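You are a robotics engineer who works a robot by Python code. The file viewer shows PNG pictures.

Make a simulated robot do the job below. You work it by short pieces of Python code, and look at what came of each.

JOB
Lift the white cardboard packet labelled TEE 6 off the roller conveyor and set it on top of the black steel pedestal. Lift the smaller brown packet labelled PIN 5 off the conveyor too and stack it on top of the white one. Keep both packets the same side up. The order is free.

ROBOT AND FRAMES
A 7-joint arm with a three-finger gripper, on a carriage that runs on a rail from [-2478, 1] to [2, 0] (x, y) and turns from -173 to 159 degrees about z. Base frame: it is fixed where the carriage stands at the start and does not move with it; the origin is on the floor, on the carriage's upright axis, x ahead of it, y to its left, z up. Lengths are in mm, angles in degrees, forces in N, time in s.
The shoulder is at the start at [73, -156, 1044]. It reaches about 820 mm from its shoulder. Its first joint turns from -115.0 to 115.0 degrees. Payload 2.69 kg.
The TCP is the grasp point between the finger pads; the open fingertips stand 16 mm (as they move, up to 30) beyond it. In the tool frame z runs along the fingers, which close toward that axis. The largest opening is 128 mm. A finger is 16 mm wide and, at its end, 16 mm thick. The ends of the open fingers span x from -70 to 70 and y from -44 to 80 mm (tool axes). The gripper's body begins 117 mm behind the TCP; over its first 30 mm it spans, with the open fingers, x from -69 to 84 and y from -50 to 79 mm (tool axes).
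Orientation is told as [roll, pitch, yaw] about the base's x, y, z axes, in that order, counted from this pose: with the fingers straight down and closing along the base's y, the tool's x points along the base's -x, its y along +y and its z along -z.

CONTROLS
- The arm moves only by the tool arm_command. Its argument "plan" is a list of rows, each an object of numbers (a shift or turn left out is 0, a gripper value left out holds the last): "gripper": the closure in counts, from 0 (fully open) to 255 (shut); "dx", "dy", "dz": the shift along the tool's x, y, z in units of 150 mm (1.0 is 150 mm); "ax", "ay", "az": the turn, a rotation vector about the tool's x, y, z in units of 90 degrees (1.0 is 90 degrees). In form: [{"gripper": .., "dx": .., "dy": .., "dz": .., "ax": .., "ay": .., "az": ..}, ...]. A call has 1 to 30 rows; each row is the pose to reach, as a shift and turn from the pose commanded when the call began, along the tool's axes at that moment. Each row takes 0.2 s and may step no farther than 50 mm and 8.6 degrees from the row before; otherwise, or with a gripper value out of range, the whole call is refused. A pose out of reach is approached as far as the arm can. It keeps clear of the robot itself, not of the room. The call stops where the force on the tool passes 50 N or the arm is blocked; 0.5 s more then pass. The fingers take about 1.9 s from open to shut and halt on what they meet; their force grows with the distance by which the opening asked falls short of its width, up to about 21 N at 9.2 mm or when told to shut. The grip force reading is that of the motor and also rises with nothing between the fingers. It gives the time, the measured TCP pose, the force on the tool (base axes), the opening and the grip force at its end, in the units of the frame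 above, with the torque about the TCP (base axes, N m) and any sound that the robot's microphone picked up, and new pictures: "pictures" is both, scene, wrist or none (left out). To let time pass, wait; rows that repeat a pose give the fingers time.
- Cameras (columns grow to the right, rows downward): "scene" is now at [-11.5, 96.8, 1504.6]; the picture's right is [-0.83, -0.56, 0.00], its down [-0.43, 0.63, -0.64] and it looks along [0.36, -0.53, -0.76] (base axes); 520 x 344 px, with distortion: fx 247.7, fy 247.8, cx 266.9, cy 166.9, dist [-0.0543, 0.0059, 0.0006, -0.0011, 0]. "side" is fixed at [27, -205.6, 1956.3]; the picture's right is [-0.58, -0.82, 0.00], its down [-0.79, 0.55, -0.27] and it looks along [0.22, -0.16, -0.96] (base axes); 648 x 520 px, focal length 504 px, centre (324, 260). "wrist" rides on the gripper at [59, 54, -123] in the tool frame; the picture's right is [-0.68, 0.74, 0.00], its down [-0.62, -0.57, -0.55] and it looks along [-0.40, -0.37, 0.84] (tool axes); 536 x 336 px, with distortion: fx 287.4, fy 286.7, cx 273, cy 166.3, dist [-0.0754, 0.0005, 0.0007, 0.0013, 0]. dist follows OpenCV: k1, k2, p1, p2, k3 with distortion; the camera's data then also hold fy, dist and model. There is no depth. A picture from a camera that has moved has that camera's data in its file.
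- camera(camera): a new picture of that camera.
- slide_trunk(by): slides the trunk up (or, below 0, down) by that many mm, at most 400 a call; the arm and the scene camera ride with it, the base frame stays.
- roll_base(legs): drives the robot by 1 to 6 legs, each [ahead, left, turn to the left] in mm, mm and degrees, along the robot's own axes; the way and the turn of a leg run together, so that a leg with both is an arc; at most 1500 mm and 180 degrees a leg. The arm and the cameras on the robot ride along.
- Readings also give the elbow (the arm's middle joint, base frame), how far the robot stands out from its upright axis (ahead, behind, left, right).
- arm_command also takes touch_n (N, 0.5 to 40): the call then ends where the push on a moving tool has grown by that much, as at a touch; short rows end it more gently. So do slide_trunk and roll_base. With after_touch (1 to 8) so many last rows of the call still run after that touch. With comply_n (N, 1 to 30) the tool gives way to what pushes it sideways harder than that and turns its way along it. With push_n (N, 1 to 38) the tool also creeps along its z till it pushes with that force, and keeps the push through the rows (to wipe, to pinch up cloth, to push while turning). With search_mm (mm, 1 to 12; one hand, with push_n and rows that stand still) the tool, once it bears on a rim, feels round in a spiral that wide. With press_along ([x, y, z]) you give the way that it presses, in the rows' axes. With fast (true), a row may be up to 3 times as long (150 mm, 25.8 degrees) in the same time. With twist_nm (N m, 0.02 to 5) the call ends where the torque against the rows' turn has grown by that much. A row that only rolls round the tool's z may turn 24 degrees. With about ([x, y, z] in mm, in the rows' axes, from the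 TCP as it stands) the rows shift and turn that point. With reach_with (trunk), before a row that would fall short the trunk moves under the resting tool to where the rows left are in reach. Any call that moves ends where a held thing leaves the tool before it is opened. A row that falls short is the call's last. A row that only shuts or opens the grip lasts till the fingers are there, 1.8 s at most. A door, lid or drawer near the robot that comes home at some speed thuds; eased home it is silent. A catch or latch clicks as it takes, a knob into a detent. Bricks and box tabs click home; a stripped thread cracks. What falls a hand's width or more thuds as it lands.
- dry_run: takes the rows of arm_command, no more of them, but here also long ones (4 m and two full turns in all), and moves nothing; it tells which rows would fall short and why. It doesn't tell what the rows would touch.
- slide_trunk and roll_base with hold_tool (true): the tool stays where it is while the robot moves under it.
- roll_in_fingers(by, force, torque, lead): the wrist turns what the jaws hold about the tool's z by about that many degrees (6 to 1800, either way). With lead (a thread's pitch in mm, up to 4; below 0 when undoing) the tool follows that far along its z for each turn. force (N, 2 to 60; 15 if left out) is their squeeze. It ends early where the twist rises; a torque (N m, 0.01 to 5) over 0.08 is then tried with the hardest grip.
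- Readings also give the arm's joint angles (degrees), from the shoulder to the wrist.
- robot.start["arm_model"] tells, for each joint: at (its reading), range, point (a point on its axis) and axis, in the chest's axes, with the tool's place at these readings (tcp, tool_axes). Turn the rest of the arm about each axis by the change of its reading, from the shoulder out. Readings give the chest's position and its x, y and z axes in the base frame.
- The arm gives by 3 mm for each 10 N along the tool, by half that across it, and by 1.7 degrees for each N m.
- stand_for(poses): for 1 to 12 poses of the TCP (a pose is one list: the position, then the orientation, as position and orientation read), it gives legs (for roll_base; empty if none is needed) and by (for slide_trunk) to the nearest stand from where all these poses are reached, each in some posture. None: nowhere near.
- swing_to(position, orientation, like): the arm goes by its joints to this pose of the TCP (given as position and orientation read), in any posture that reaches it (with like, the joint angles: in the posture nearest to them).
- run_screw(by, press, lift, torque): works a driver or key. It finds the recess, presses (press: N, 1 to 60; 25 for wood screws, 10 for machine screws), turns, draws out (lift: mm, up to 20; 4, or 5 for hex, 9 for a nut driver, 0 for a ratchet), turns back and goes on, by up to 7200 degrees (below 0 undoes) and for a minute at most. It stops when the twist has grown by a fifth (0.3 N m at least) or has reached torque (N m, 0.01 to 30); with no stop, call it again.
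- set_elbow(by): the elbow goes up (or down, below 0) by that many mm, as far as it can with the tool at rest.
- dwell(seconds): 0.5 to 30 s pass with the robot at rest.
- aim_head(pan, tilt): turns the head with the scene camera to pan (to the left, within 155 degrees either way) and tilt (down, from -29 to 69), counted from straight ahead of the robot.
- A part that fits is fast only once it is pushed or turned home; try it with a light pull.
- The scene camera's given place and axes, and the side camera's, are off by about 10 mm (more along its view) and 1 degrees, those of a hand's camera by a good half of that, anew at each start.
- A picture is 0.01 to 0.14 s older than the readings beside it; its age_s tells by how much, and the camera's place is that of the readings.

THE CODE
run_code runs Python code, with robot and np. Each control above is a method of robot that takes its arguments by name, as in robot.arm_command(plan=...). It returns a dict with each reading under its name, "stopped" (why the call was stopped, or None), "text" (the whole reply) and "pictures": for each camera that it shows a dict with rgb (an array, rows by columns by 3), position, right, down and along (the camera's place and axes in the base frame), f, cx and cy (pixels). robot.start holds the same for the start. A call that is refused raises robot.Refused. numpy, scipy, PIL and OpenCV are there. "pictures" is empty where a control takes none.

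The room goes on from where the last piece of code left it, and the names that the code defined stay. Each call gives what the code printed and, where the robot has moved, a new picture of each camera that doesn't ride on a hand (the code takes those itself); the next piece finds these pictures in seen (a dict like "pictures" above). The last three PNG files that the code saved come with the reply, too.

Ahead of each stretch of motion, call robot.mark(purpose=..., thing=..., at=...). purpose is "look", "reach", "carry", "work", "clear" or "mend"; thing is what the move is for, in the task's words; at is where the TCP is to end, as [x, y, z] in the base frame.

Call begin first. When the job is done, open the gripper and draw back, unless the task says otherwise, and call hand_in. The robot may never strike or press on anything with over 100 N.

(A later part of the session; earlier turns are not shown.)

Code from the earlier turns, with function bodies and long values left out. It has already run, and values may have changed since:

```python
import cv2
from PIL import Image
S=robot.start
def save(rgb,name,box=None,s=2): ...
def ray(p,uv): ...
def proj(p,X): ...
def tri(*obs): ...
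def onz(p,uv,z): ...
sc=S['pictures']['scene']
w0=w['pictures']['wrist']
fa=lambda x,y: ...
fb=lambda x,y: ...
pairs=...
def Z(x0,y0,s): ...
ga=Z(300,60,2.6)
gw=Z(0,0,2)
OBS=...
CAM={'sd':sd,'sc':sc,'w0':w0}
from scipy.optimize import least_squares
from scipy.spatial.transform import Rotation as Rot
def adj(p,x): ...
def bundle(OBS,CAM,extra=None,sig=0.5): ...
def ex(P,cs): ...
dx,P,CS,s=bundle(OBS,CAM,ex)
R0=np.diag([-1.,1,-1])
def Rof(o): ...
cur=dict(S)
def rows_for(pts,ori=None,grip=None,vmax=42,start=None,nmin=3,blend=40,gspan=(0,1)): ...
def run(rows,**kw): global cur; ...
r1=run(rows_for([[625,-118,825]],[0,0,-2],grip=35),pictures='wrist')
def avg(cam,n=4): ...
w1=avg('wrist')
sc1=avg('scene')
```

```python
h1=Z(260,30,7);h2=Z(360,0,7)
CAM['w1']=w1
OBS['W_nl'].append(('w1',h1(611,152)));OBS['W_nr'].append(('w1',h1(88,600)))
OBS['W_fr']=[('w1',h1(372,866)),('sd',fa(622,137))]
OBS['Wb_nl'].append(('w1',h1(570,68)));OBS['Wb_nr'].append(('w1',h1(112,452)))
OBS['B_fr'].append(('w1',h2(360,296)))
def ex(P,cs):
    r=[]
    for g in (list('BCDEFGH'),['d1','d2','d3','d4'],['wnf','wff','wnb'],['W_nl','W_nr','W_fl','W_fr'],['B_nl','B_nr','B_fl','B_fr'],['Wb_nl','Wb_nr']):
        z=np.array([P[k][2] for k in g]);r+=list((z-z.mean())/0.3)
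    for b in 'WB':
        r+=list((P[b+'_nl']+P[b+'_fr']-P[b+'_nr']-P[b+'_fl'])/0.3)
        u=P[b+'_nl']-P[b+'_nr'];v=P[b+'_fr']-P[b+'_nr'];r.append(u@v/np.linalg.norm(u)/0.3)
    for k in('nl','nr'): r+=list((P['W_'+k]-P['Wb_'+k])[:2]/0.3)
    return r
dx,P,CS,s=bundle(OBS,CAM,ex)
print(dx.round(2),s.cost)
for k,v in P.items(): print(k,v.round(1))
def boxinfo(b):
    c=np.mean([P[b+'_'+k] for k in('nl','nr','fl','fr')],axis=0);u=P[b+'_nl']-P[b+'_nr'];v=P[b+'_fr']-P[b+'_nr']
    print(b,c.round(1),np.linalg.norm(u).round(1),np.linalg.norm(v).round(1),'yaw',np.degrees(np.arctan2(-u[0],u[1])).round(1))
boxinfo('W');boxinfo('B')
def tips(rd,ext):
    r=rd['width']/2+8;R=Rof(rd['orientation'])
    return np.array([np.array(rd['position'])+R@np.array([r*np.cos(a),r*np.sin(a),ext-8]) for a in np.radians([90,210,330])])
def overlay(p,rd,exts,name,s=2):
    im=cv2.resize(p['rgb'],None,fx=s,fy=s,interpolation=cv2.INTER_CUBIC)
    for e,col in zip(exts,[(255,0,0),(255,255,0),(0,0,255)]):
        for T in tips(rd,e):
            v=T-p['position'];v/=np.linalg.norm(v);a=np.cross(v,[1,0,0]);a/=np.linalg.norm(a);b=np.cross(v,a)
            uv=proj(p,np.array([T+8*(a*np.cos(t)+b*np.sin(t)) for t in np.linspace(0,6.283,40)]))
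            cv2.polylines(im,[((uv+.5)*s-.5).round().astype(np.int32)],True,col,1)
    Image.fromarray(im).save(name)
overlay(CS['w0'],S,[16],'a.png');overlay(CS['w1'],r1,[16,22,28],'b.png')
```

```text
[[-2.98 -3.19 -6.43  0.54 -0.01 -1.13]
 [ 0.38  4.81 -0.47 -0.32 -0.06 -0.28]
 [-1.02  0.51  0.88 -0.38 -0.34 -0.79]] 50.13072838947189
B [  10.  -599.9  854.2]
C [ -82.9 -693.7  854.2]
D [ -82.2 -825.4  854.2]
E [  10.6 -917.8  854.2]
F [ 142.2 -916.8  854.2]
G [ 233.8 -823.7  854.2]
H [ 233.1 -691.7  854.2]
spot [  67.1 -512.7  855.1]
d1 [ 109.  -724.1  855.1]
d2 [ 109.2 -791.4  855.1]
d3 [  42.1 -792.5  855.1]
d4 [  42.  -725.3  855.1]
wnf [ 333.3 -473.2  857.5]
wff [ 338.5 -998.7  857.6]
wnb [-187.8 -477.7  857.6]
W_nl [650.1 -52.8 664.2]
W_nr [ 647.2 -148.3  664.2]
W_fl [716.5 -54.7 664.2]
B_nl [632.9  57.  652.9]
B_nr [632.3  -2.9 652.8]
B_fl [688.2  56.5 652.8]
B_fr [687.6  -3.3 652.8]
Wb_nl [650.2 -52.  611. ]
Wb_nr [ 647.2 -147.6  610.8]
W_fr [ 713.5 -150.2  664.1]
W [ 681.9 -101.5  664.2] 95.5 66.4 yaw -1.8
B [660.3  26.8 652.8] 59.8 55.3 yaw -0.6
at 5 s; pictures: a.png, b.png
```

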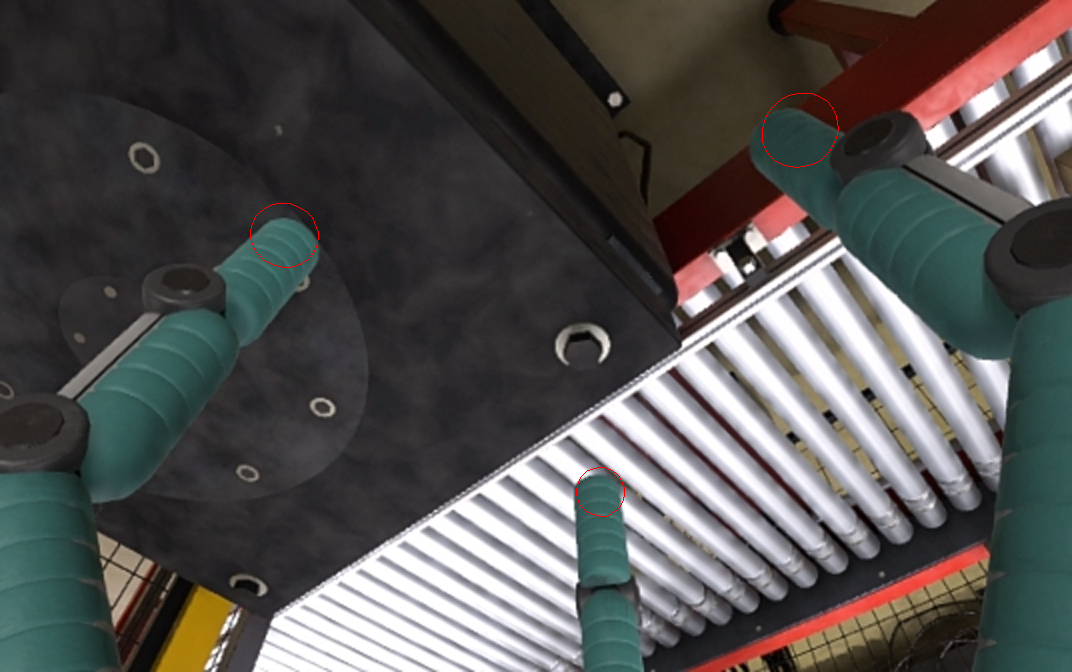

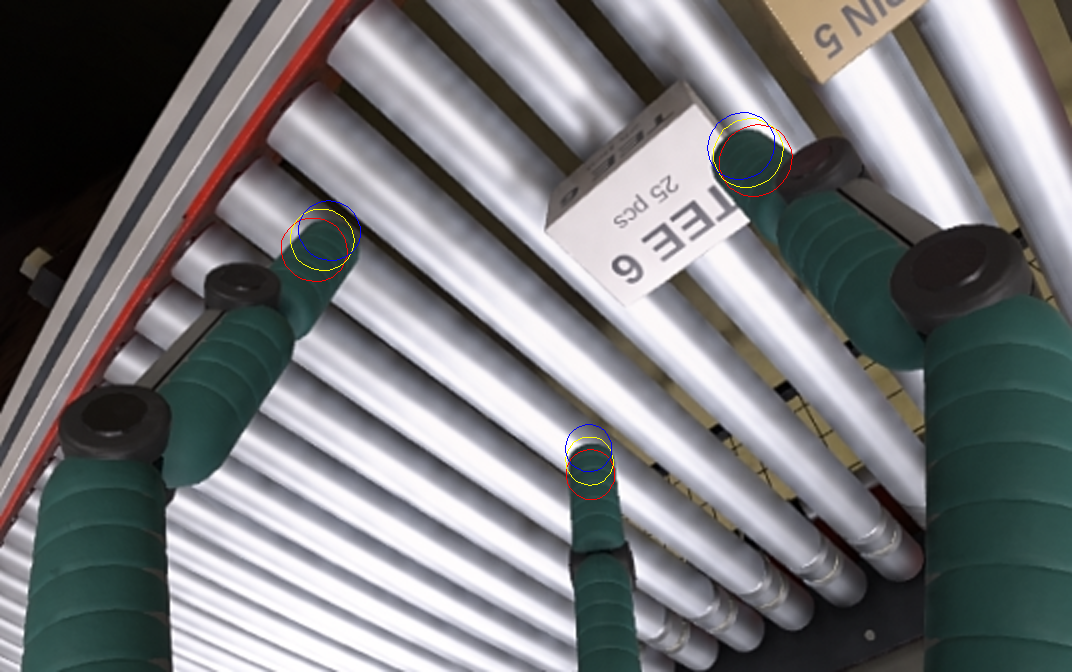

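```python
for k,o in OBS.items(): print(k,[(c,(proj(CS[c],P[k])[0]-uv).round(1).tolist()) for c,uv in o])
def camR(p): return np.array([p['right'],p['down'],p['along']]).T
Rt0=Rof(S['orientation']);cam_t=Rt0.T@(w0['position']-S['position']);cam_R=Rt0.T@camR(w0)
def toolpose(p):
    R=camR(p)@cam_R.T
    return dict(position=p['position']-R@cam_t,orientation=Rot.from_matrix(R@R0).as_euler('xyz',degrees=True))
print(toolpose(w1),cam_t)
print(robot.camera(camera='wrist').keys())
def tile(p,cs,name,h=30,s=6):
    ims=[np.array(Image.fromarray((255*(p['rgb']/255.)**.6).astype(np.uint8)).crop((x-h,y-h,x+h,y+h)).resize((2*h*s,2*h*s),Image.BICUBIC)) for x,y in cs]
    Image.fromarray(np.hstack(ims)).save(name)
tile(w0,[(140,125),(300,250),(395,75)],'a.png');tile(w1,[(160,125),(295,235),(375,85)],'b.png')
```

```text
B [('sd', [-0.0, 0.2]), ('sc', [-0.2, 0.2]), ('w0', [-0.1, 0.2])]
C [('sd', [0.1, 0.0]), ('sc', [-0.1, 0.1])]
D [('sd', [-0.0, -0.0]), ('sc', [0.1, -0.1])]
E [('sd', [-0.0, 0.0]), ('sc', [0.1, -0.1])]
F [('sd', [0.1, 0.1]), ('sc', [-0.2, -0.1])]
G [('sd', [0.2, 0.1]), ('w0', [0.2, 0.1])]
H [('sd', [0.1, 0.1]), ('w0', [0.1, 0.0])]
spot [('sd', [-0.1, -0.4]), ('sc', [-0.1, 0.2]), ('w0', [-0.2, -0.1])]
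d1 [('sd', [0.0, -0.0]), ('sc', [-0.0, 0.1])]
d2 [('sd', [0.0, -0.0]), ('sc', [0.0, 0.1])]
d3 [('sd', [-0.0, -0.2]), ('sc', [0.1, -0.2]), ('w0', [0.0, -0.2])]
d4 [('sd', [-0.2, -0.2]), ('sc', [0.1, 0.0]), ('w0', [-0.1, -0.1])]
wnf [('sc', [0.4, -0.1]), ('w0', [0.2, 0.0])]
wff [('sd', [0.2, 0.0]), ('w0', [0.2, -0.1])]
wnb [('sd', [0.0, 0.1]), ('sc', [-0.1, -0.1])]
W_nl [('sd', [-0.3, 0.0]), ('sc', [-0.3, 0.1]), ('w1', [2.2, -0.7])]
W_nr [('sd', [-1.5, 0.4]), ('sc', [-0.6, -0.6]), ('w1', [1.2, -1.8])]
W_fl [('sd', [0.1, 0.2]), ('sc', [0.5, 0.1])]
B_nl [('sd', [0.3, -0.1]), ('sc', [0.2, 0.3])]
B_nr [('sd', [-0.8, 0.1]), ('sc', [-0.1, 0.1])]
B_fl [('sd', [0.2, 0.3]), ('sc', [-0.3, 0.1])]
B_fr [('sd', [-0.3, -0.4]), ('sc', [-0.2, -0.6]), ('w1', [-0.3, -0.0])]
Wb_nl [('sd', [1.0, -0.3]), ('sc', [0.4, 0.2]), ('w1', [-1.7, 0.7])]
Wb_nr [('sd', [0.9, -0.2]), ('sc', [0.5, 0.1]), ('w1', [-1.2, 1.5])]
W_fr [('w1', [-0.1, 0.5]), ('sd', [-0.2, 0.3])]
{'position': array([ 621.50397017, -116.92160817,  822.64130217]), 'orientation': array([ 1.24216102e-03,  4.60765532e-02, -2.04503352e+00])} [  59.88610574   54.01390353 -122.51062225]
dict_keys(['stopped', 'text', 'taken', 'pictures'])
at 5 s; pictures: a.png, b.png
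```

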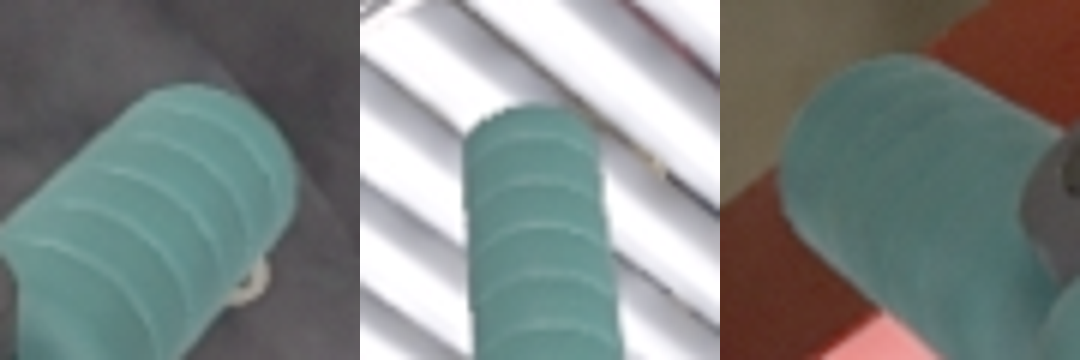

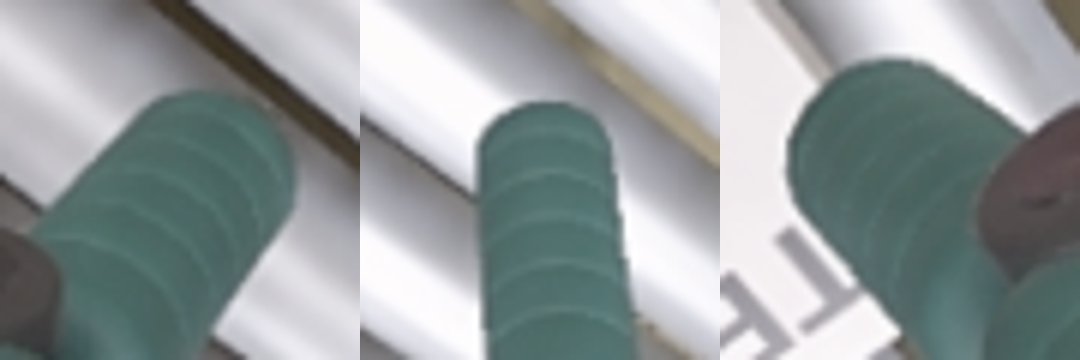

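```python
# fingertip outline points (finger index, pixel)
def tl(c,i,pts): return [Z(c[0]-30,c[1]-30,6)(x-360*i,y) for x,y in pts]
SIL={'w0':{2:tl((140,125),0,[(148,98),(195,83),(250,103),(285,145),(297,190),(285,225)]),
 1:tl((300,250),1,[(464,150),(480,122),(530,104),(575,113),(598,148)]),
 0:tl((395,75),2,[(792,225),(779,175),(800,110),(840,68),(890,54),(930,63)])},
 'w1':{2:tl((160,125),0,[(155,105),(200,89),(250,104),(285,142),(297,185),(285,222)]),
 1:tl((295,235),1,[(479,150),(495,117),(545,101),(590,113),(610,148)]),
 0:tl((375,85),2,[(797,200),(787,155),(805,105),(840,70),(885,59),(925,68)])}}
TP={'w0':dict(position=np.array(S['position']),orientation=S['orientation'],width=128),'w1':dict(toolpose(w1),width=110)}
TT=np.linspace(0,2*np.pi,120)
def silres(cs,exts,rho=7.7):
    r=[]
    for (c,d),e in zip(SIL.items(),exts):
        T=tips(TP[c],e+8);R=Rof(TP[c]['orientation'])
        for i,pts in d.items():
            for uv in pts:
                o,v=ray(cs[c],uv);q=o+v*((T[i]-o)@R[:,2])/(v@R[:,2]);r.append(np.linalg.norm(q-T[i])-rho)
    return np.array(r)
CN={'nl':(-1,1),'nr':(-1,-1),'fl':(1,1),'fr':(1,-1)}
def boxpts(b,x):
    R=Rot.from_euler('xyz',x[3:6],degrees=True).as_matrix();o={}
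    for k,(i,j) in CN.items():
        o[b+'_'+k]=x[:3]+R@[i*x[6]/2,j*x[7]/2,0];o[b+'b_'+k]=x[:3]+R@[i*x[6]/2,j*x[7]/2,-x[8]]
    return o
EDG=[('w1','B_fr','B_nr',h2(158,8)),('w1','B_fr','B_fl',h2(725,8)),('w1','W_fr','W_fl',h1(805,565)),('w1','W_nl','W_fl',h1(712,272))]
OBS['Bb_nl']=[('sd',fa(228,692))];OBS['Bb_nr']=[('sd',fa(391,600))]
def fit(silw=0.8,x0=None):
    keys=[k for k in OBS if k[:2] not in('W_','Wb','B_','Bb')]
    gi=lambda c:0 if c.startswith('sd') else 1 if c.startswith('sc') else 2
    pri=np.array([[6,6,10,.6,.6,.6],[6,6,10,.6,.6,.6],[3.5,3.5,5,.35,.35,.35]])
    wl=[c for c in CAM if gi(c)==2];n0=38+6*len(wl)
    def un(x):
        cs={c:adj(p,x[6*gi(c):6*gi(c)+6]+(x[38+6*wl.index(c):44+6*wl.index(c)] if c in wl else 0)) for c,p in CAM.items()}
        Pn=dict(zip(keys,x[n0:].reshape(-1,3)));Pn.update(boxpts('W',x[18:27]));Pn.update(boxpts('B',x[27:36]));return cs,Pn
    def f(x):
        cs,Pn=un(x);r=list(x[:18]/pri.ravel())+list(x[38:n0]/np.tile([.7,.7,.7,.1,.1,.1],len(wl)))+[(x[36]-14)/1.5,x[22]/.5,x[31]/.5]
        for k,o in OBS.items():
            for c,uv in o: r+=list((proj(cs[c],Pn[k])[0]-uv)/.4)
        for c,a,b,uv in EDG:
            o,v=ray(cs[c],uv);n=np.cross(Pn[a]-o,Pn[b]-o);r.append(v@n/np.linalg.norm(n)*cs[c]['f']/.4)
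        r+=list(silres({c:adj(CAM[c],x[12:18]) for c in SIL},x[36:38])/silw)
        return np.array(r)
    x0=np.r_[np.zeros(18),682,-101,664,0,0,-2,66,95,50,660,27,653,0,0,0,55,60,35,14,17,np.zeros(6*len(wl)),np.array([P[k] for k in keys]).ravel()]
    s=least_squares(f,x0,loss='soft_l1',f_scale=2,x_scale='jac');x=s.x;sg=np.sqrt(np.diag(np.linalg.inv(s.jac.T@s.jac)))
    np.set_printoptions(suppress=True)
    print('cost',s.cost);print(x[:18].reshape(3,6).round(2));print('W',x[18:27].round(1),sg[18:27].round(1));print('B',x[27:36].round(1),sg[27:36].round(1));print('ext',x[36:38])
    cs,Pn=un(x);print('ped',Pn['spot'].round(1),Pn['B'].round(1));return x,cs,Pn
X,CS,PP=fit()
X_,_,_=fit(100)
for k,o in OBS.items():
    if '_' in k: print(k,PP[k].round(1),[(c,(proj(CS[c],PP[k])[0]-uv).round(1).tolist()) for c,uv in o])
```

```text
cost 24.677395572219773
[[-0.91 -3.45 -0.85  0.23 -0.35 -0.67]
 [-0.54  3.    0.53 -0.81 -0.14  0.23]
 [-1.34 -2.86 -0.58 -0.04  0.14 -0.15]]
W [679.6 -97.5 665.8   5.9  -0.2  -0.1  66.7  96.3  50.3] [1.5 1.2 2.9 0.6 0.4 0.3 0.7 0.8 1.5]
B [658.2  31.4 658.    7.4   0.1   0.7  55.2  59.9  33.9] [2.  1.4 3.9 1.3 0.5 0.5 1.  0.7 2.8]
ext [13.72477677 19.31993913]
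ped [  65.3 -503.3  853.9] [   8.1 -589.7  851.6]
cost 23.382710462085516
[[-1.   -3.86 -1.6   0.3  -0.35 -0.71]
 [-0.51  2.38  0.5  -0.74 -0.19  0.21]
 [-0.64 -0.44 -0.63  0.06  0.12 -0.21]]
W [681.  -98.1 666.9   5.9  -0.2  -0.1  66.7  96.3  50.3] [3.7 3.8 4.8 0.6 0.4 0.4 0.7 0.8 1.5]
B [659.5  30.8 659.    7.3   0.1   0.8  55.3  59.9  33.9] [3.9 3.9 5.4 1.3 0.5 0.6 1.  0.7 2.8]
ext [13.99778005 15.9689201 ]
ped [  66.6 -504.1  854.8] [   9.5 -590.6  852.7]
W_nl [646.4 -49.5 670.6] [('sd', [0.2, -0.2]), ('sc', [0.0, -0.3]), ('w1', [0.3, 0.3])]
W_nr [ 646.2 -145.3  660.7] [('sd', [-0.4, 0.2]), ('sc', [0.1, -0.3]), ('w1', [0.1, -0.7])]
W_fl [713.1 -49.7 670.9] [('sd', [-0.3, 0.2]), ('sc', [0.3, -0.1])]
B_nl [630.2  60.8 661.9] [('sd', [0.1, -0.2]), ('sc', [0.1, -0.1])]
B_nr [630.9   1.4 654.2] [('sd', [-0.3, 0.1]), ('sc', [0.3, 0.3])]
B_fl [685.4  61.5 661.8] [('sd', [-0.5, 0.3]), ('sc', [-0.8, -0.0])]
B_fr [686.2   2.1 654.1] [('sd', [-0.2, -0.0]), ('sc', [-0.1, -0.1]), ('w1', [-0.3, -0.4])]
Wb_nl [646.6 -44.3 620.6] [('sd', [-0.1, -0.0]), ('sc', [-0.2, 0.1]), ('w1', [-0.2, -0.8])]
Wb_nr [ 646.4 -140.1  610.7] [('sd', [0.4, -0.1]), ('sc', [0.2, 0.6]), ('w1', [0.0, 1.3])]
W_fr [ 712.9 -145.4  660.9] [('w1', [0.1, 0.2]), ('sd', [0.1, 0.4])]
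Bb_nl [630.1  65.1 628.2] [('sd', [0.5, -0.4])]
Bb_nr [630.8   5.7 620.5] [('sd', [0.2, -0.2])]
at 5 s; pictures: none, as the robot has not moved
```

```python
def grasp_pose(x,depth):
    R=Rot.from_euler('xyz',x[3:6],degrees=True).as_matrix();r=(x[6]/2+8)/np.cos(np.pi/6)
    return x[:3]+R@[0,x[7]/2-(r-8),-depth],R[:,2]
def sync():
    global cur
    p=robot.camera(camera='wrist')['pictures']['wrist'];cur=dict(cur);cur.update(toolpose(p));print('now',np.round(cur['position'],1),np.round(cur['orientation'],2))
gW,nW=grasp_pose(X[18:27],8);print(gW)
sync()
robot.mark(purpose='reach',thing='white packet TEE 6',at=gW.round(1).tolist())
r2=run(rows_for([gW+nW*85,gW+nW*58],[5.9,0,0],vmax=35))
import time;time.sleep(.4)
w2=avg('wrist',3);sync()
def drawbox(p,x,name,box=None,s=2):
    im=cv2.resize(p['rgb'],None,fx=s,fy=s,interpolation=cv2.INTER_CUBIC)
    for xx in x:
        for uv in proj(p,np.array(list(boxpts('W',xx).values()))): cv2.circle(im,tuple(int(v) for v in ((uv+.5)*s-.5).round()),3,(255,0,0),1)
    Image.fromarray(im).save(name)
drawbox(adj(w2,X[12:18]),[X[18:27],X[27:36]],'c.png')
```

```text
[679.67035033 -88.28533063 658.66725904]
now [ 621.5 -116.9  822.6] [ 0.    0.05 -2.05]
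t: 6.2
position: [683.0, -96.2, 715.0]
orientation: [5.7, 0.0, 0.2]
wrist_force: [-0.6, -0.2, -0.2]
ft_torque: [0.01, 0.02, 0.0]
width: 110.0
finger_force: 0.0
joint angles: [21.4, -13.5, 71.6, 59.9, -8.1, 58.0, -28.5]
elbow: [486.0, -97.1, 1120.3]
joints allow a turn about the tool's z of: [210.0, -140.0]
trunk travel left (down, up): [-681.0, 309.0]
robot x, y, heading: [0.3, 0.0, -0.0]
stands out: [756.0, 2687.0, 233.0, 218.0]
chest position: [-1.0, -0.1, 1064.0]
chest axes: [[1.0, 0.0, -0.0001], [0.0, 1.0, 0.0002], [0.0001, -0.0002, 1.0]]
head pan, tilt: [-55.9, 49.9]
now [683.9 -95.6 715.6] [ 5.78 -0.07  0.19]
at 7 s; pictures: scene, side, c.png
```

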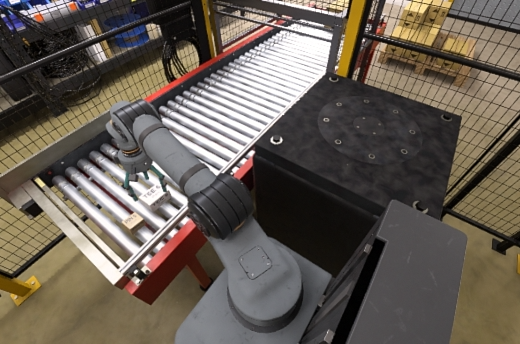

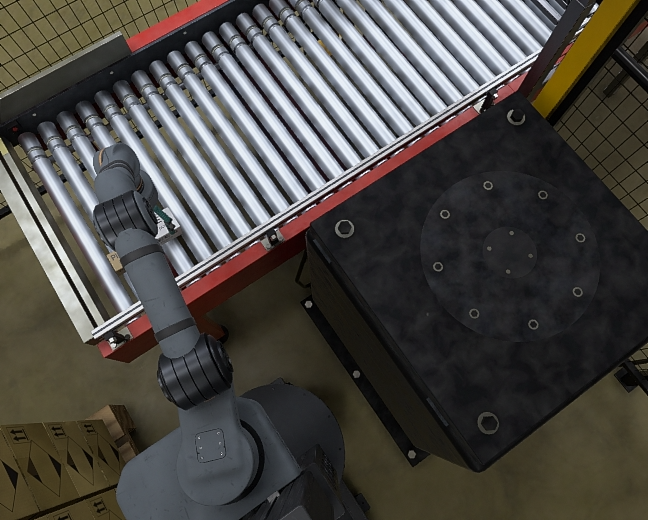

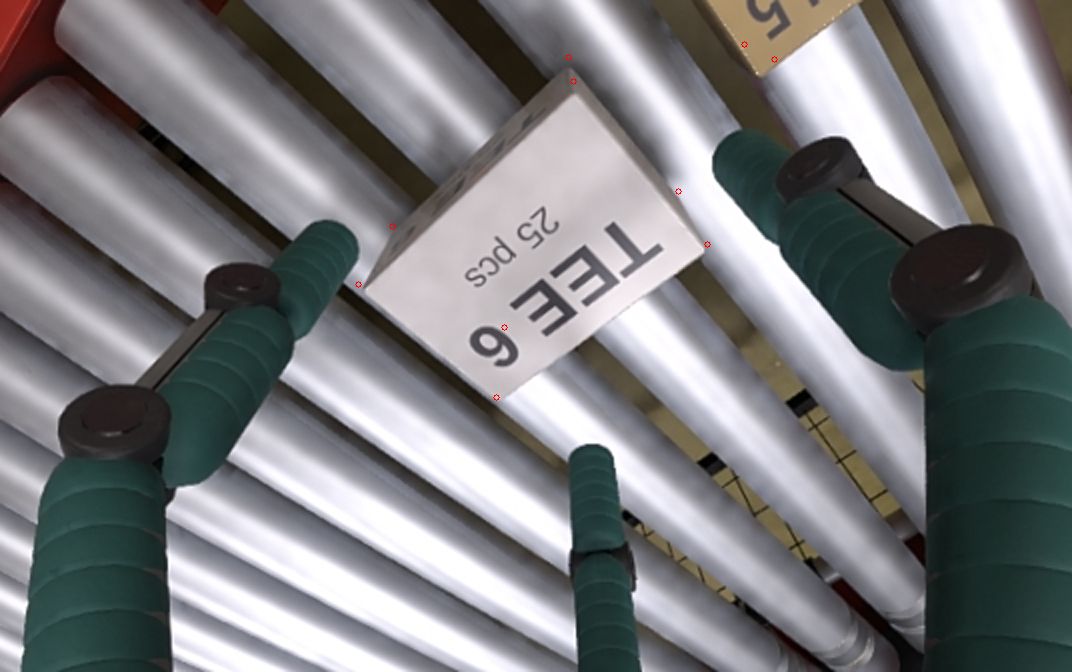

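```python
tile(w2,[(287,45),(188,135),(250,200)],'a.png',h=25,s=8)
tile(w2,[(352,125),(380,30),(420,25)],'b.png',h=25,s=8)
```

```text
at 7 s; pictures: a.png, b.png
```

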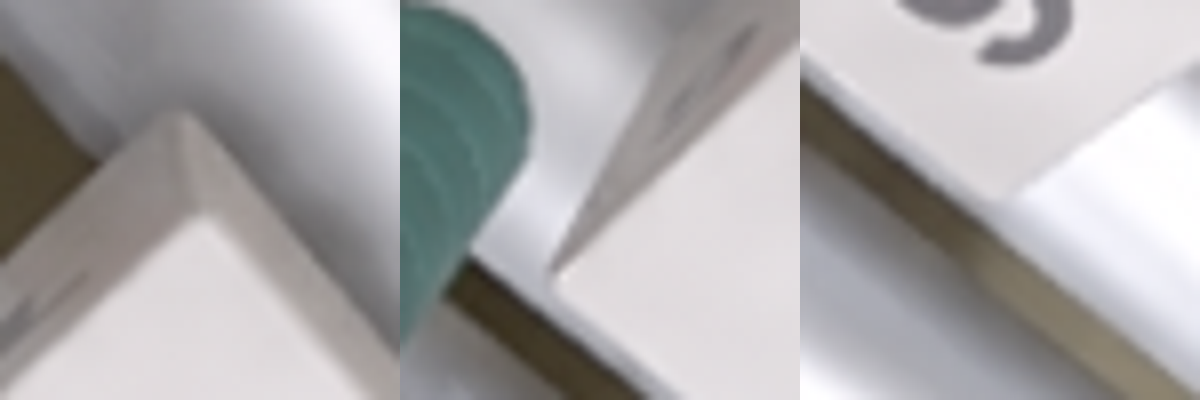

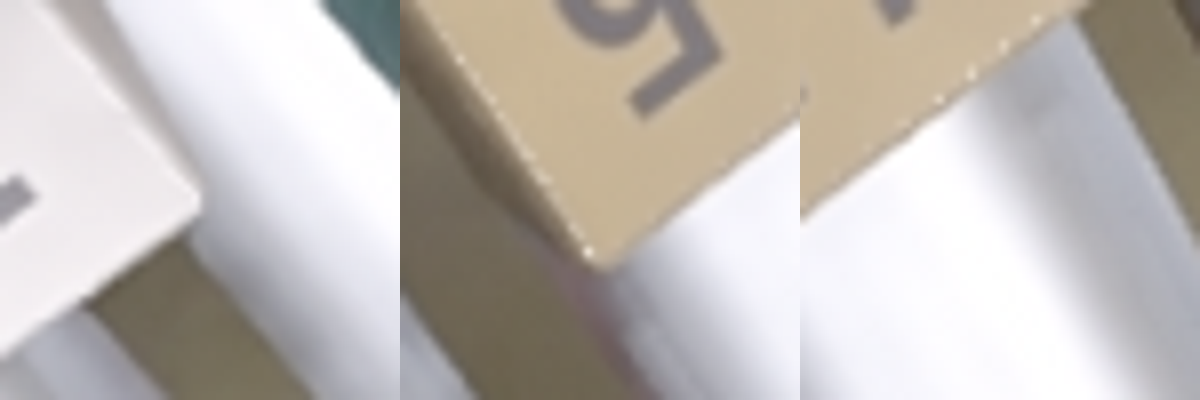

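```python
def tp(c,i,x,y,h=25,s=8): return Z(c[0]-h,c[1]-h,s)(x-2*h*s*i,y)
CAM['w2']=w2
OBS['W_nl'].append(('w2',tp((287,45),0,201,206)));OBS['Wb_nl'].append(('w2',tp((287,45),0,178,101)))
OBS['W_nr'].append(('w2',tp((188,135),1,545,282)));OBS['W_fr'].append(('w2',tp((250,200),2,1001,208)))
OBS['W_fl'].append(('w2',tp((352,125),0,209,210)));OBS['B_fr'].append(('w2',tp((380,30),1,602,277)))
OBS['Bb_fr']=[('w2',tp((380,30),1,483,186))]
EDG+= [('w2','B_fr','B_nr',tp((380,30),1,420,8)),('w2','B_fr','B_fl',tp((420,25),2,1080,8))]
X,CS,PP=fit()
X_,_,_=fit(100)
for k,o in OBS.items():
    if '_' in k: print(k,PP[k].round(1),[(c,(proj(CS[c],PP[k])[0]-uv).round(1).tolist()) for c,uv in o])
print(X[38:56].reshape(3,6).round(2))
gW,nW=grasp_pose(X[18:27],8);print(gW)
```

```text
cost 64.27693382432822
[[-3.78 -3.19 -1.68  0.3  -0.16 -0.65]
 [-2.07  4.51  0.24 -0.74 -0.03  0.1 ]
 [-1.24 -3.6  -0.34 -0.26  0.1  -0.1 ]]
W [683.1 -99.2 661.    5.9  -0.   -0.1  68.4  97.8  50.9] [1.  0.9 2.2 0.4 0.3 0.2 0.5 0.7 1.3]
B [666.   30.8 643.7   8.    0.3  -0.1  53.7  60.7  41.8] [1.5 1.1 3.3 0.6 0.5 0.5 0.9 0.8 2. ]
ext [13.86901991 19.4658735 ]
ped [  65.4 -505.   852.3] [   7.9 -591.7  850.3]
cost 63.29803459959035
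[[-3.63 -4.19 -1.67  0.34 -0.18 -0.62]
 [-2.73  4.05  0.72 -0.69 -0.04  0.14]
 [-0.57 -1.71  0.16 -0.24  0.08 -0.03]]
W [ 684.9 -100.   661.6    6.    -0.    -0.1   68.4   97.8   50.8] [3.5 3.6 4.4 0.4 0.3 0.3 0.5 0.7 1.3]
B [668.   30.  644.2   8.    0.3  -0.2  53.8  60.7  41.8] [3.7 3.5 5.  0.6 0.5 0.5 0.9 0.8 2. ]
ext [13.99812823 16.66620558]
ped [  66.8 -505.7  852.2] [   9.2 -592.3  850.5]
W_nl [648.9 -50.5 666.1] [('sd', [-0.0, 0.0]), ('sc', [-0.0, -0.5]), ('w1', [0.5, -0.3]), ('w2', [-0.4, 0.6])]
W_nr [ 648.8 -147.8  656. ] [('sd', [-0.2, 0.1]), ('sc', [0.3, -0.6]), ('w1', [0.1, -1.0]), ('w2', [0.1, -0.0])]
W_fl [717.3 -50.6 666.1] [('sd', [-0.8, -0.0]), ('sc', [0.0, -0.4]), ('w2', [0.0, -0.2])]
B_nl [639.2  60.9 648. ] [('sd', [-0.2, -0.9]), ('sc', [-0.1, -0.0])]
B_nr [639.1   0.8 639.6] [('sd', [-0.3, -0.2]), ('sc', [0.2, 0.6])]
B_fl [693.   60.8 647.8] [('sd', [-0.2, 0.1]), ('sc', [-0.5, 0.2])]
B_fr [692.8   0.7 639.4] [('sd', [0.4, 0.1]), ('sc', [0.4, 0.4]), ('w1', [-3.0, 0.5]), ('w2', [0.4, -0.7])]
Wb_nl [648.9 -45.2 615.5] [('sd', [-0.3, 0.3]), ('sc', [-0.3, 0.1]), ('w1', [-0.1, -1.6]), ('w2', [-0.1, 0.4])]
Wb_nr [ 648.9 -142.5  605.3] [('sd', [0.6, 0.0]), ('sc', [0.3, 0.4]), ('w1', [-0.0, 0.8])]
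W_fr [ 717.2 -147.9  656. ] [('w1', [0.7, 0.1]), ('sd', [-0.0, -0.0]), ('w2', [-0.6, -0.2])]
Bb_nl [639.1  66.7 606.6] [('sd', [0.8, -0.1])]
Bb_nr [638.9   6.6 598.2] [('sd', [0.7, 0.4])]
Bb_fr [692.6   6.5 598. ] [('w2', [0.3, 0.3])]
[[-0.17 -0.1  -0.1   0.03 -0.02 -0.02]
 [ 0.14  0.56  1.32 -0.15 -0.04  0.02]
 [ 0.01 -0.49 -1.06  0.07  0.07  0.01]]
[683.08376312 -90.23834002 653.93576668]
at 7 s; pictures: none, as the robot has not moved
```

```python
sc2=seen['scene'];sd2=seen['side']
def crop(p,box,s): 
    im=Image.fromarray(p['rgb']).crop(box);return np.array(im.resize((im.width*s,im.height*s),Image.BICUBIC))
Image.fromarray(np.hstack([crop(p,(115,180,175,240),7) for p in (sc,sc1,sc2)])).save('a.png')
for nm,box in(('B',(124,214,142,230)),('W',(141,185,168,206))):
  for p in (sc1,sc2):
    a=cv2.cvtColor(crop(sc,box,8),cv2.COLOR_RGB2GRAY);b=cv2.cvtColor(crop(p,(box[0]-3,box[1]-3,box[2]+3,box[3]+3),8),cv2.COLOR_RGB2GRAY)
    m=cv2.matchTemplate(b,a,cv2.TM_CCOEFF_NORMED);print(nm,(np.array(cv2.minMaxLoc(m)[3])-24)/8)
for k in ['W_nl','W_nr','W_fr','Wb_nl','B_fr']:
    print(k,tri(*[(adj(CAM[c],X[12:18]),uv) for c,uv in OBS[k] if c in('w1','w2')]))
```

```text
B [-0.375  0.375]
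B [ 0.25 -0.25]
W [0.25 0.  ]
W [0.    0.125]
W_nl (array([650.9, -50.1, 656.1]), [0.9, 0.9])
W_nr (array([ 648.8, -147.7,  656.6]), [0.7, 0.7])
W_fr (array([ 715. , -146.3,  659.4]), [1.2, 1.2])
Wb_nl (array([649.6, -45.3, 613.8]), [0.6, 0.6])
B_fr (array([709.2,  11.3, 599.8]), [2.3, 2.3])
at 7 s; pictures: a.png
```

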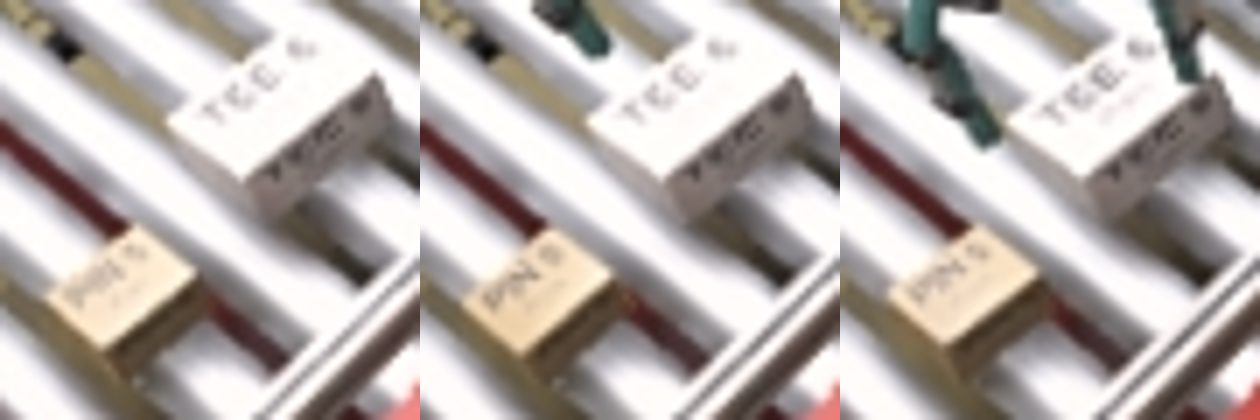

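```python
robot.mark(purpose='reach',thing='white packet TEE 6',at=gW.round(1).tolist())
r3=run(rows_for([gW+[0.3,0,0.5]],[5.9,0,0],vmax=20))
w3=avg('wrist',2);sync()
drawbox(adj(w3,X[12:18]),[X[18:27]],'c.png')
```

```text
t: 7.9
position: [681.1, -90.7, 655.0]
orientation: [5.7, 0.1, -0.3]
wrist_force: [0.1, 0.9, -0.3]
ft_torque: [0.0, 0.02, 0.05]
width: 110.0
finger_force: 0.0
joint angles: [19.9, -12.1, 81.0, 54.2, -6.3, 53.5, -27.2]
elbow: [494.9, -95.0, 1075.1]
joints allow a turn about the tool's z of: [210.0, -140.0]
trunk travel left (down, up): [-681.0, 309.0]
robot x, y, heading: [0.4, 0.0, -0.0]
stands out: [754.0, 2687.0, 234.0, 219.0]
chest position: [-1.0, 0.1, 1063.9]
chest axes: [[1.0, 0.0, 0.0], [0.0, 1.0, 0.0], [0.0, 0.0, 1.0]]
head pan, tilt: [-55.9, 49.9]
now [681.2 -89.7 655.5] [ 5.77  0.07 -0.23]
at 8 s; pictures: scene, side, c.png
```

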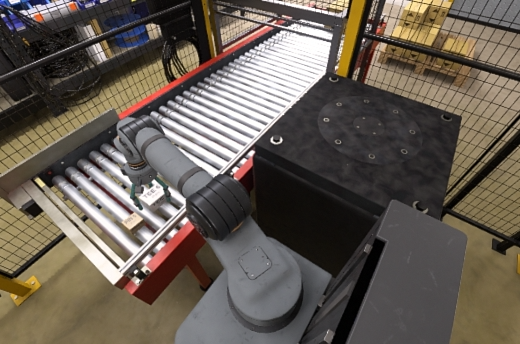

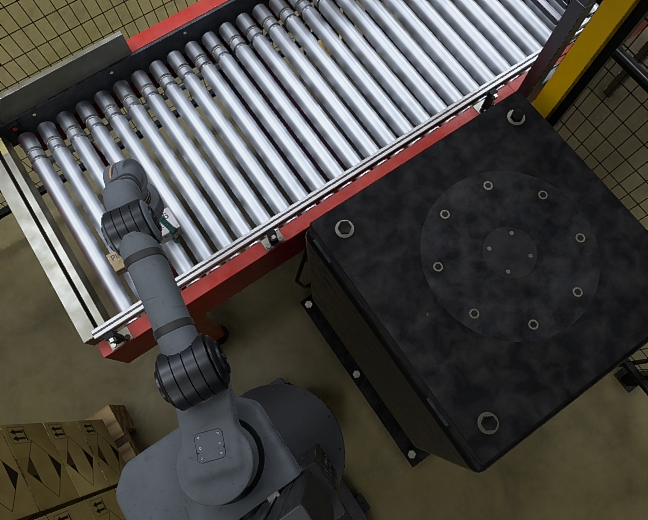

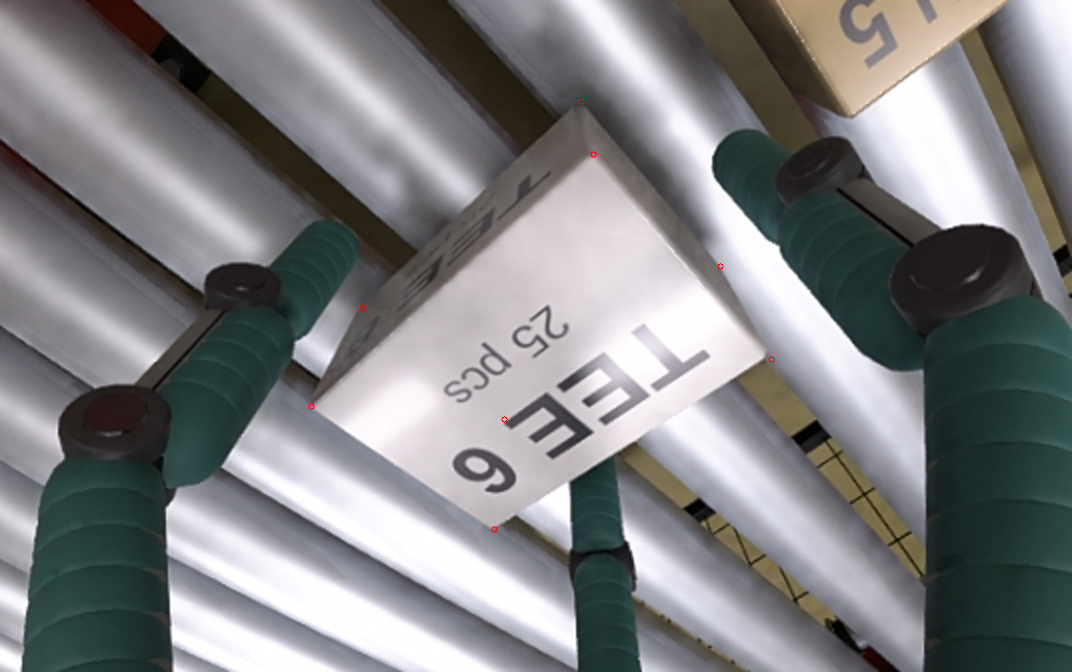

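```python
r4=run([dict(gripper=122)])
w4=avg('wrist',2);sync()
drawbox(adj(w4,X[12:18]),[X[18:27]],'c.png')
```

```text
t: 10.1
position: [681.1, -91.2, 655.3]
orientation: [5.4, 0.1, -0.3]
wrist_force: [0.5, -0.7, 0.7]
mean force: [0.44, -0.12, 0.34]
ft_torque: [-0.05, 0.01, 0.01]
width: 81.8
finger_force: 20.8
joint angles: [19.9, -12.1, 80.9, 54.4, -6.3, 53.4, -27.2]
elbow: [496.0, -92.1, 1075.7]
joints allow a turn about the tool's z of: [210.0, -140.0]
trunk travel left (down, up): [-681.0, 309.0]
robot x, y, heading: [0.4, 0.0, -0.0]
stands out: [751.0, 2687.0, 234.0, 219.0]
chest position: [-1.1, 0.1, 1064.0]
chest axes: [[1.0, 0.0, 0.0001], [0.0, 1.0, 0.0], [-0.0001, 0.0, 1.0]]
head pan, tilt: [-55.9, 49.9]
now [681.3 -90.2 655.9] [ 5.72  0.01 -0.23]
at 10 s; pictures: scene, side, c.png
```

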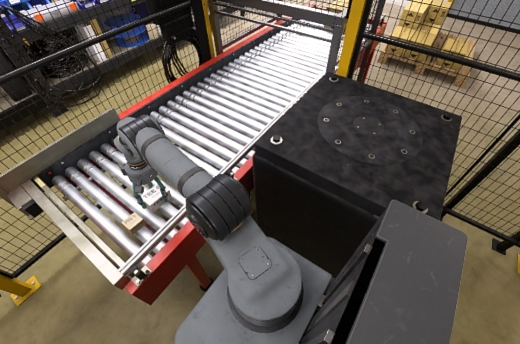

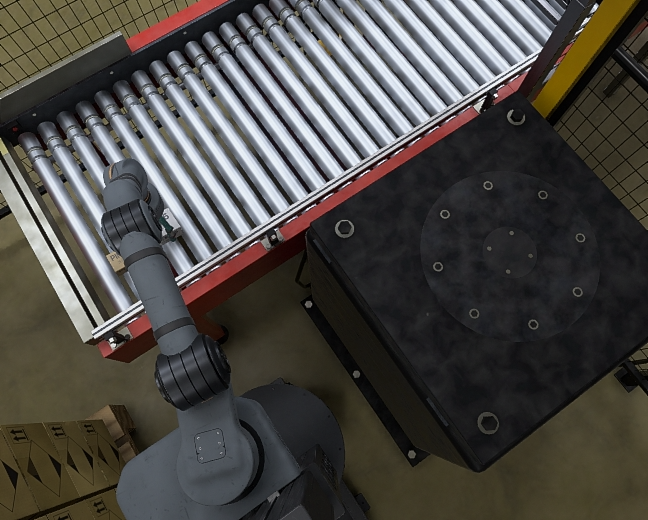

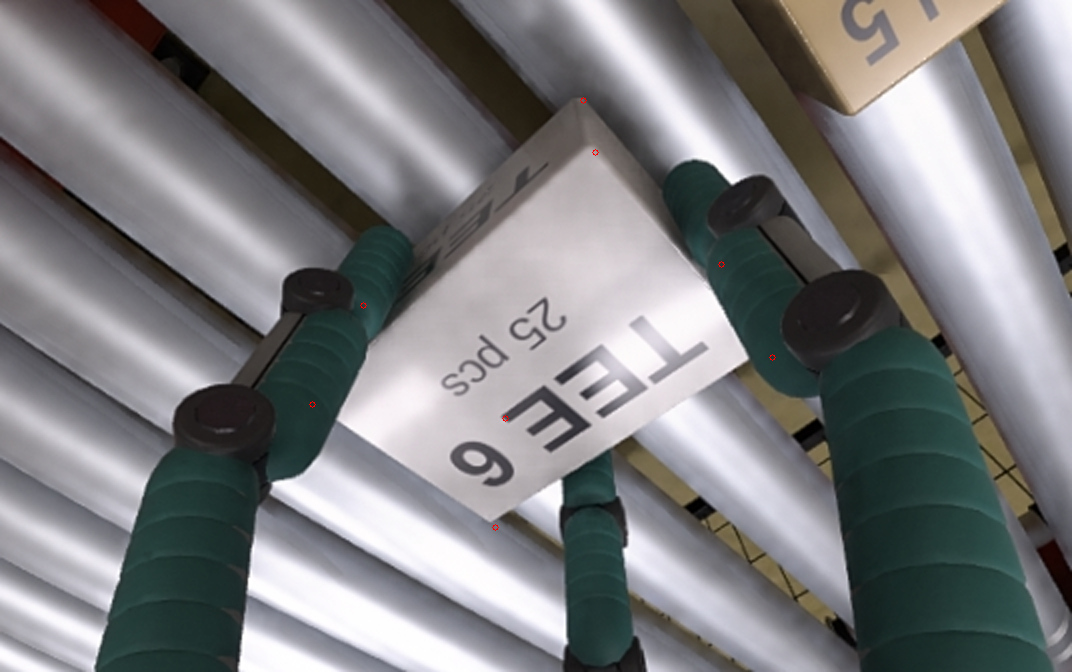

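```python
rows=rows_for([[680,-96,790],[500,-270,965],[220,-503,975],[220,-503,922]],[0,0,0],vmax=42,blend=70)
print(len(rows),robot.dry_run(plan=rows)['text'])
robot.mark(purpose='carry',thing='white packet TEE 6',at=[220,-503,897])
r5=run(rows)
time.sleep(.3)
w5=avg('wrist',3);sync()
save(w5['rgb'],'c.png')
```

```text
22 every row is in reach
t: 15.0
position: [221.9, -506.3, 921.0]
orientation: [0.2, 0.3, 0.3]
wrist_force: [0.2, 0.3, -1.8]
ft_torque: [0.01, -0.01, -0.01]
width: 81.4
finger_force: 20.7
joint angles: [75.0, -4.1, 27.3, 96.8, -18.2, 65.9, -89.1]
elbow: [153.4, -308.2, 1304.5]
joints allow a turn about the tool's z of: [280.0, -90.0]
trunk travel left (down, up): [-681.0, 309.0]
robot x, y, heading: [0.4, 0.0, -0.0]
stands out: [292.0, 2687.0, 233.0, 557.0]
chest position: [-0.7, -1.0, 1063.1]
chest axes: [[1.0, 0.0, 0.0], [0.0, 1.0, 0.0002], [0.0, -0.0002, 1.0]]
head pan, tilt: [-55.9, 49.9]
now [ 222.5 -504.2  922.6] [0.22 0.2  0.25]
at 15 s; pictures: scene, side, c.png
```

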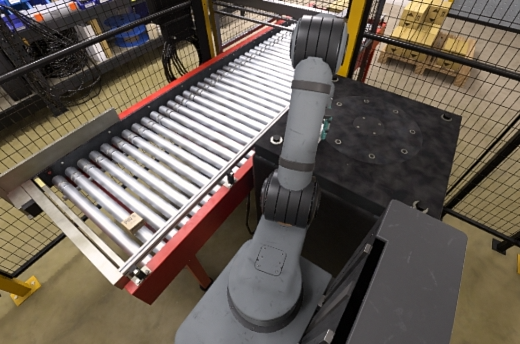

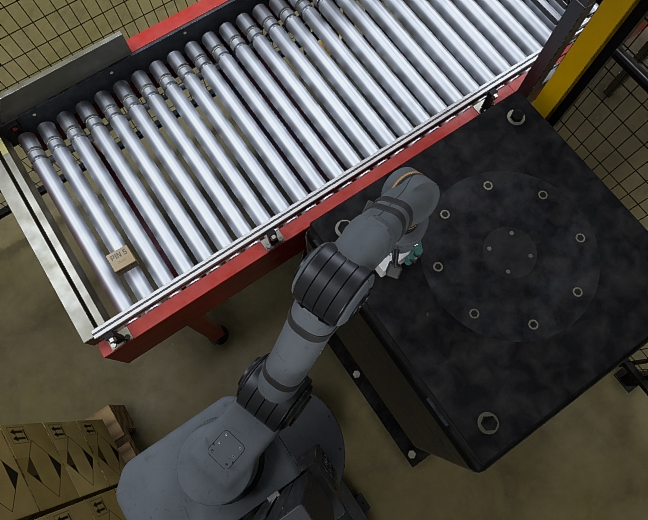

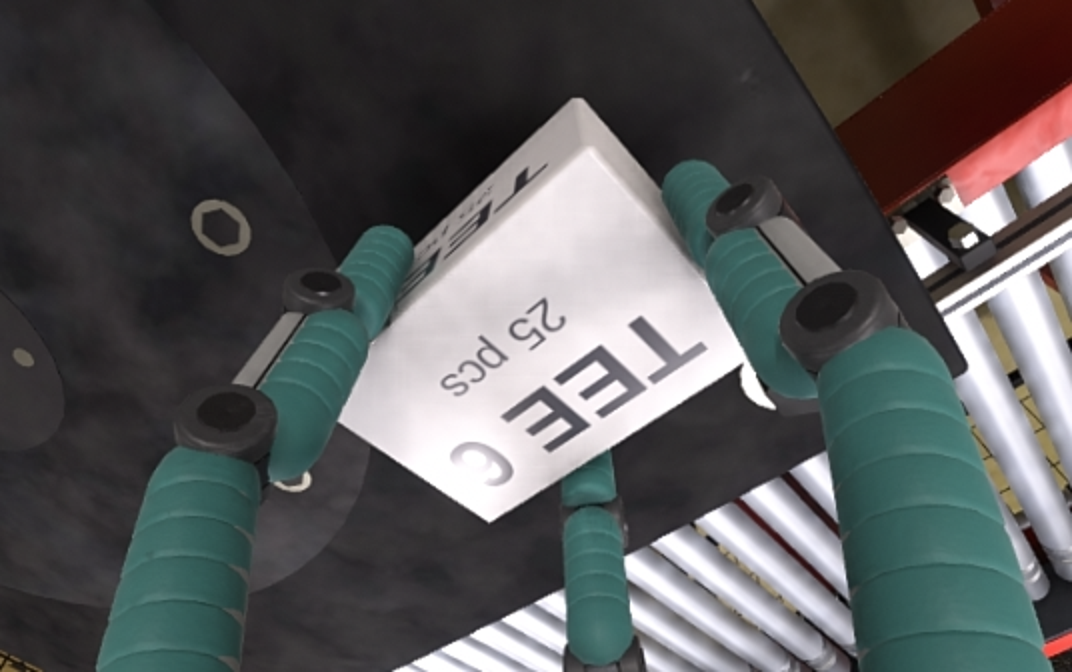

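```python
print(tri((adj(w5,X[12:18]),gw(221,228)),(CS['sd'],ga(358,537))))
zs=np.r_[5,10,15,18,np.arange(20,42,2)]
r6=run([dict(dz=float(z/150)) for z in zs],touch_n=3)
w6=avg('wrist',3);sync()
save(w6['rgb'],'c.png')
```

```text
(array([ 138.4, -591.8,  851.6]), [0.0, 0.0])
t: 18.6
position: [220.6, -505.6, 895.5]
orientation: [0.2, 0.2, 0.3]
wrist_force: [0.2, -0.6, -1.9]
ft_torque: [-0.03, 0.0, 0.02]
width: 81.4
finger_force: 20.5
joint angles: [74.8, -3.7, 29.7, 99.7, -16.1, 59.6, -87.3]
elbow: [156.5, -314.3, 1295.1]
joints allow a turn about the tool's z of: [280.0, -90.0]
trunk travel left (down, up): [-681.0, 309.0]
robot x, y, heading: [0.4, 0.0, -0.0]
stands out: [291.0, 2687.0, 233.0, 559.0]
chest position: [-0.6, -0.8, 1063.1]
chest axes: [[1.0, 0.0, 0.0], [0.0, 1.0, 0.0], [0.0, 0.0, 1.0]]
head pan, tilt: [-55.9, 49.9]
stopped in row 10: the force on the tool changed by as much as was asked; the commanded pose now lies on the row's line, as far along as the tool got
now [ 221.9 -504.3  896. ] [0.3  0.12 0.21]
at 19 s; pictures: scene, side, c.png
```

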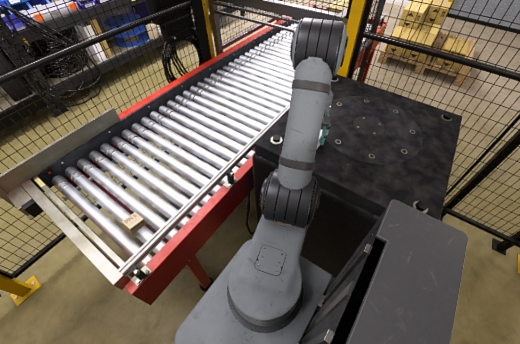

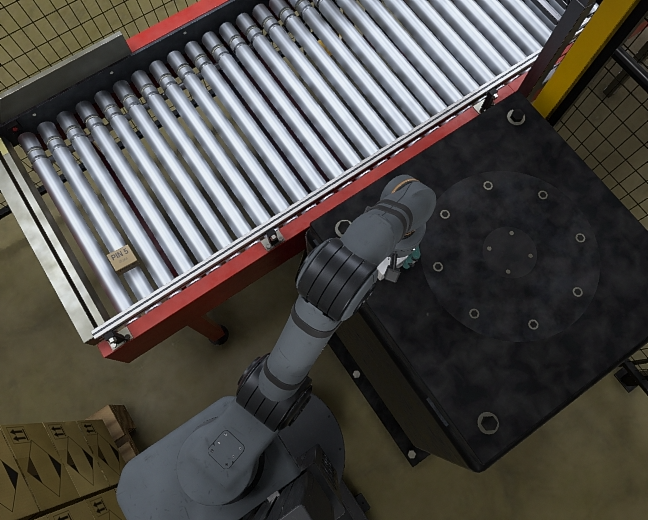

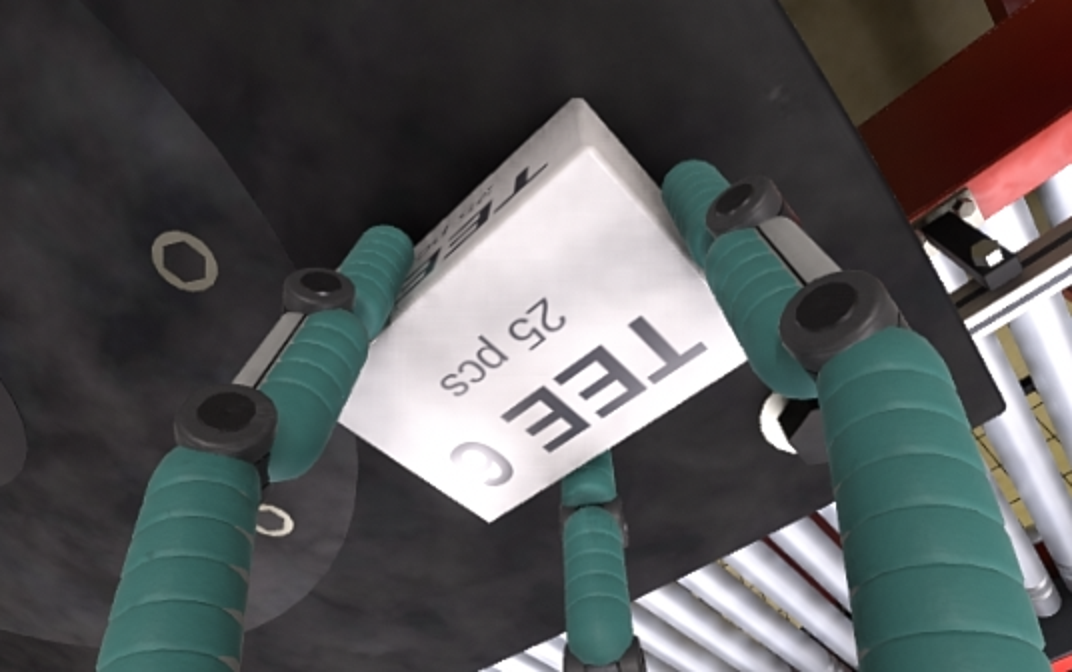

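```python
robot.mark(purpose='clear',thing='white packet TEE 6',at=[222,-504,975])
r7=run([dict(gripper=45)])
w7=avg('wrist',3);sync()
save(w7['rgb'],'c.png')
save(seen['scene']['rgb'],'a.png',(0,130,200,320),5)
```

```text
t: 19.4
position: [220.7, -505.7, 895.5]
orientation: [0.2, 0.2, 0.3]
wrist_force: [1.0, 0.1, 0.0]
mean force: [0.0, -0.12, -0.31]
ft_torque: [0.02, 0.04, 0.0]
width: 106.0
finger_force: 0.0
joint angles: [74.8, -3.7, 29.7, 99.6, -16.2, 59.6, -87.3]
elbow: [156.5, -314.3, 1295.1]
joints allow a turn about the tool's z of: [280.0, -90.0]
trunk travel left (down, up): [-681.0, 309.0]
robot x, y, heading: [0.4, 0.0, -0.0]
stands out: [293.0, 2687.0, 234.0, 559.0]
chest position: [-0.6, -0.8, 1063.1]
chest axes: [[1.0, 0.0, 0.0], [0.0, 1.0, 0.0], [0.0, 0.0, 1.0]]
head pan, tilt: [-55.9, 49.9]
now [ 222.  -504.5  896. ] [0.29 0.12 0.22]
at 19 s; pictures: scene, side, c.png, a.png
```

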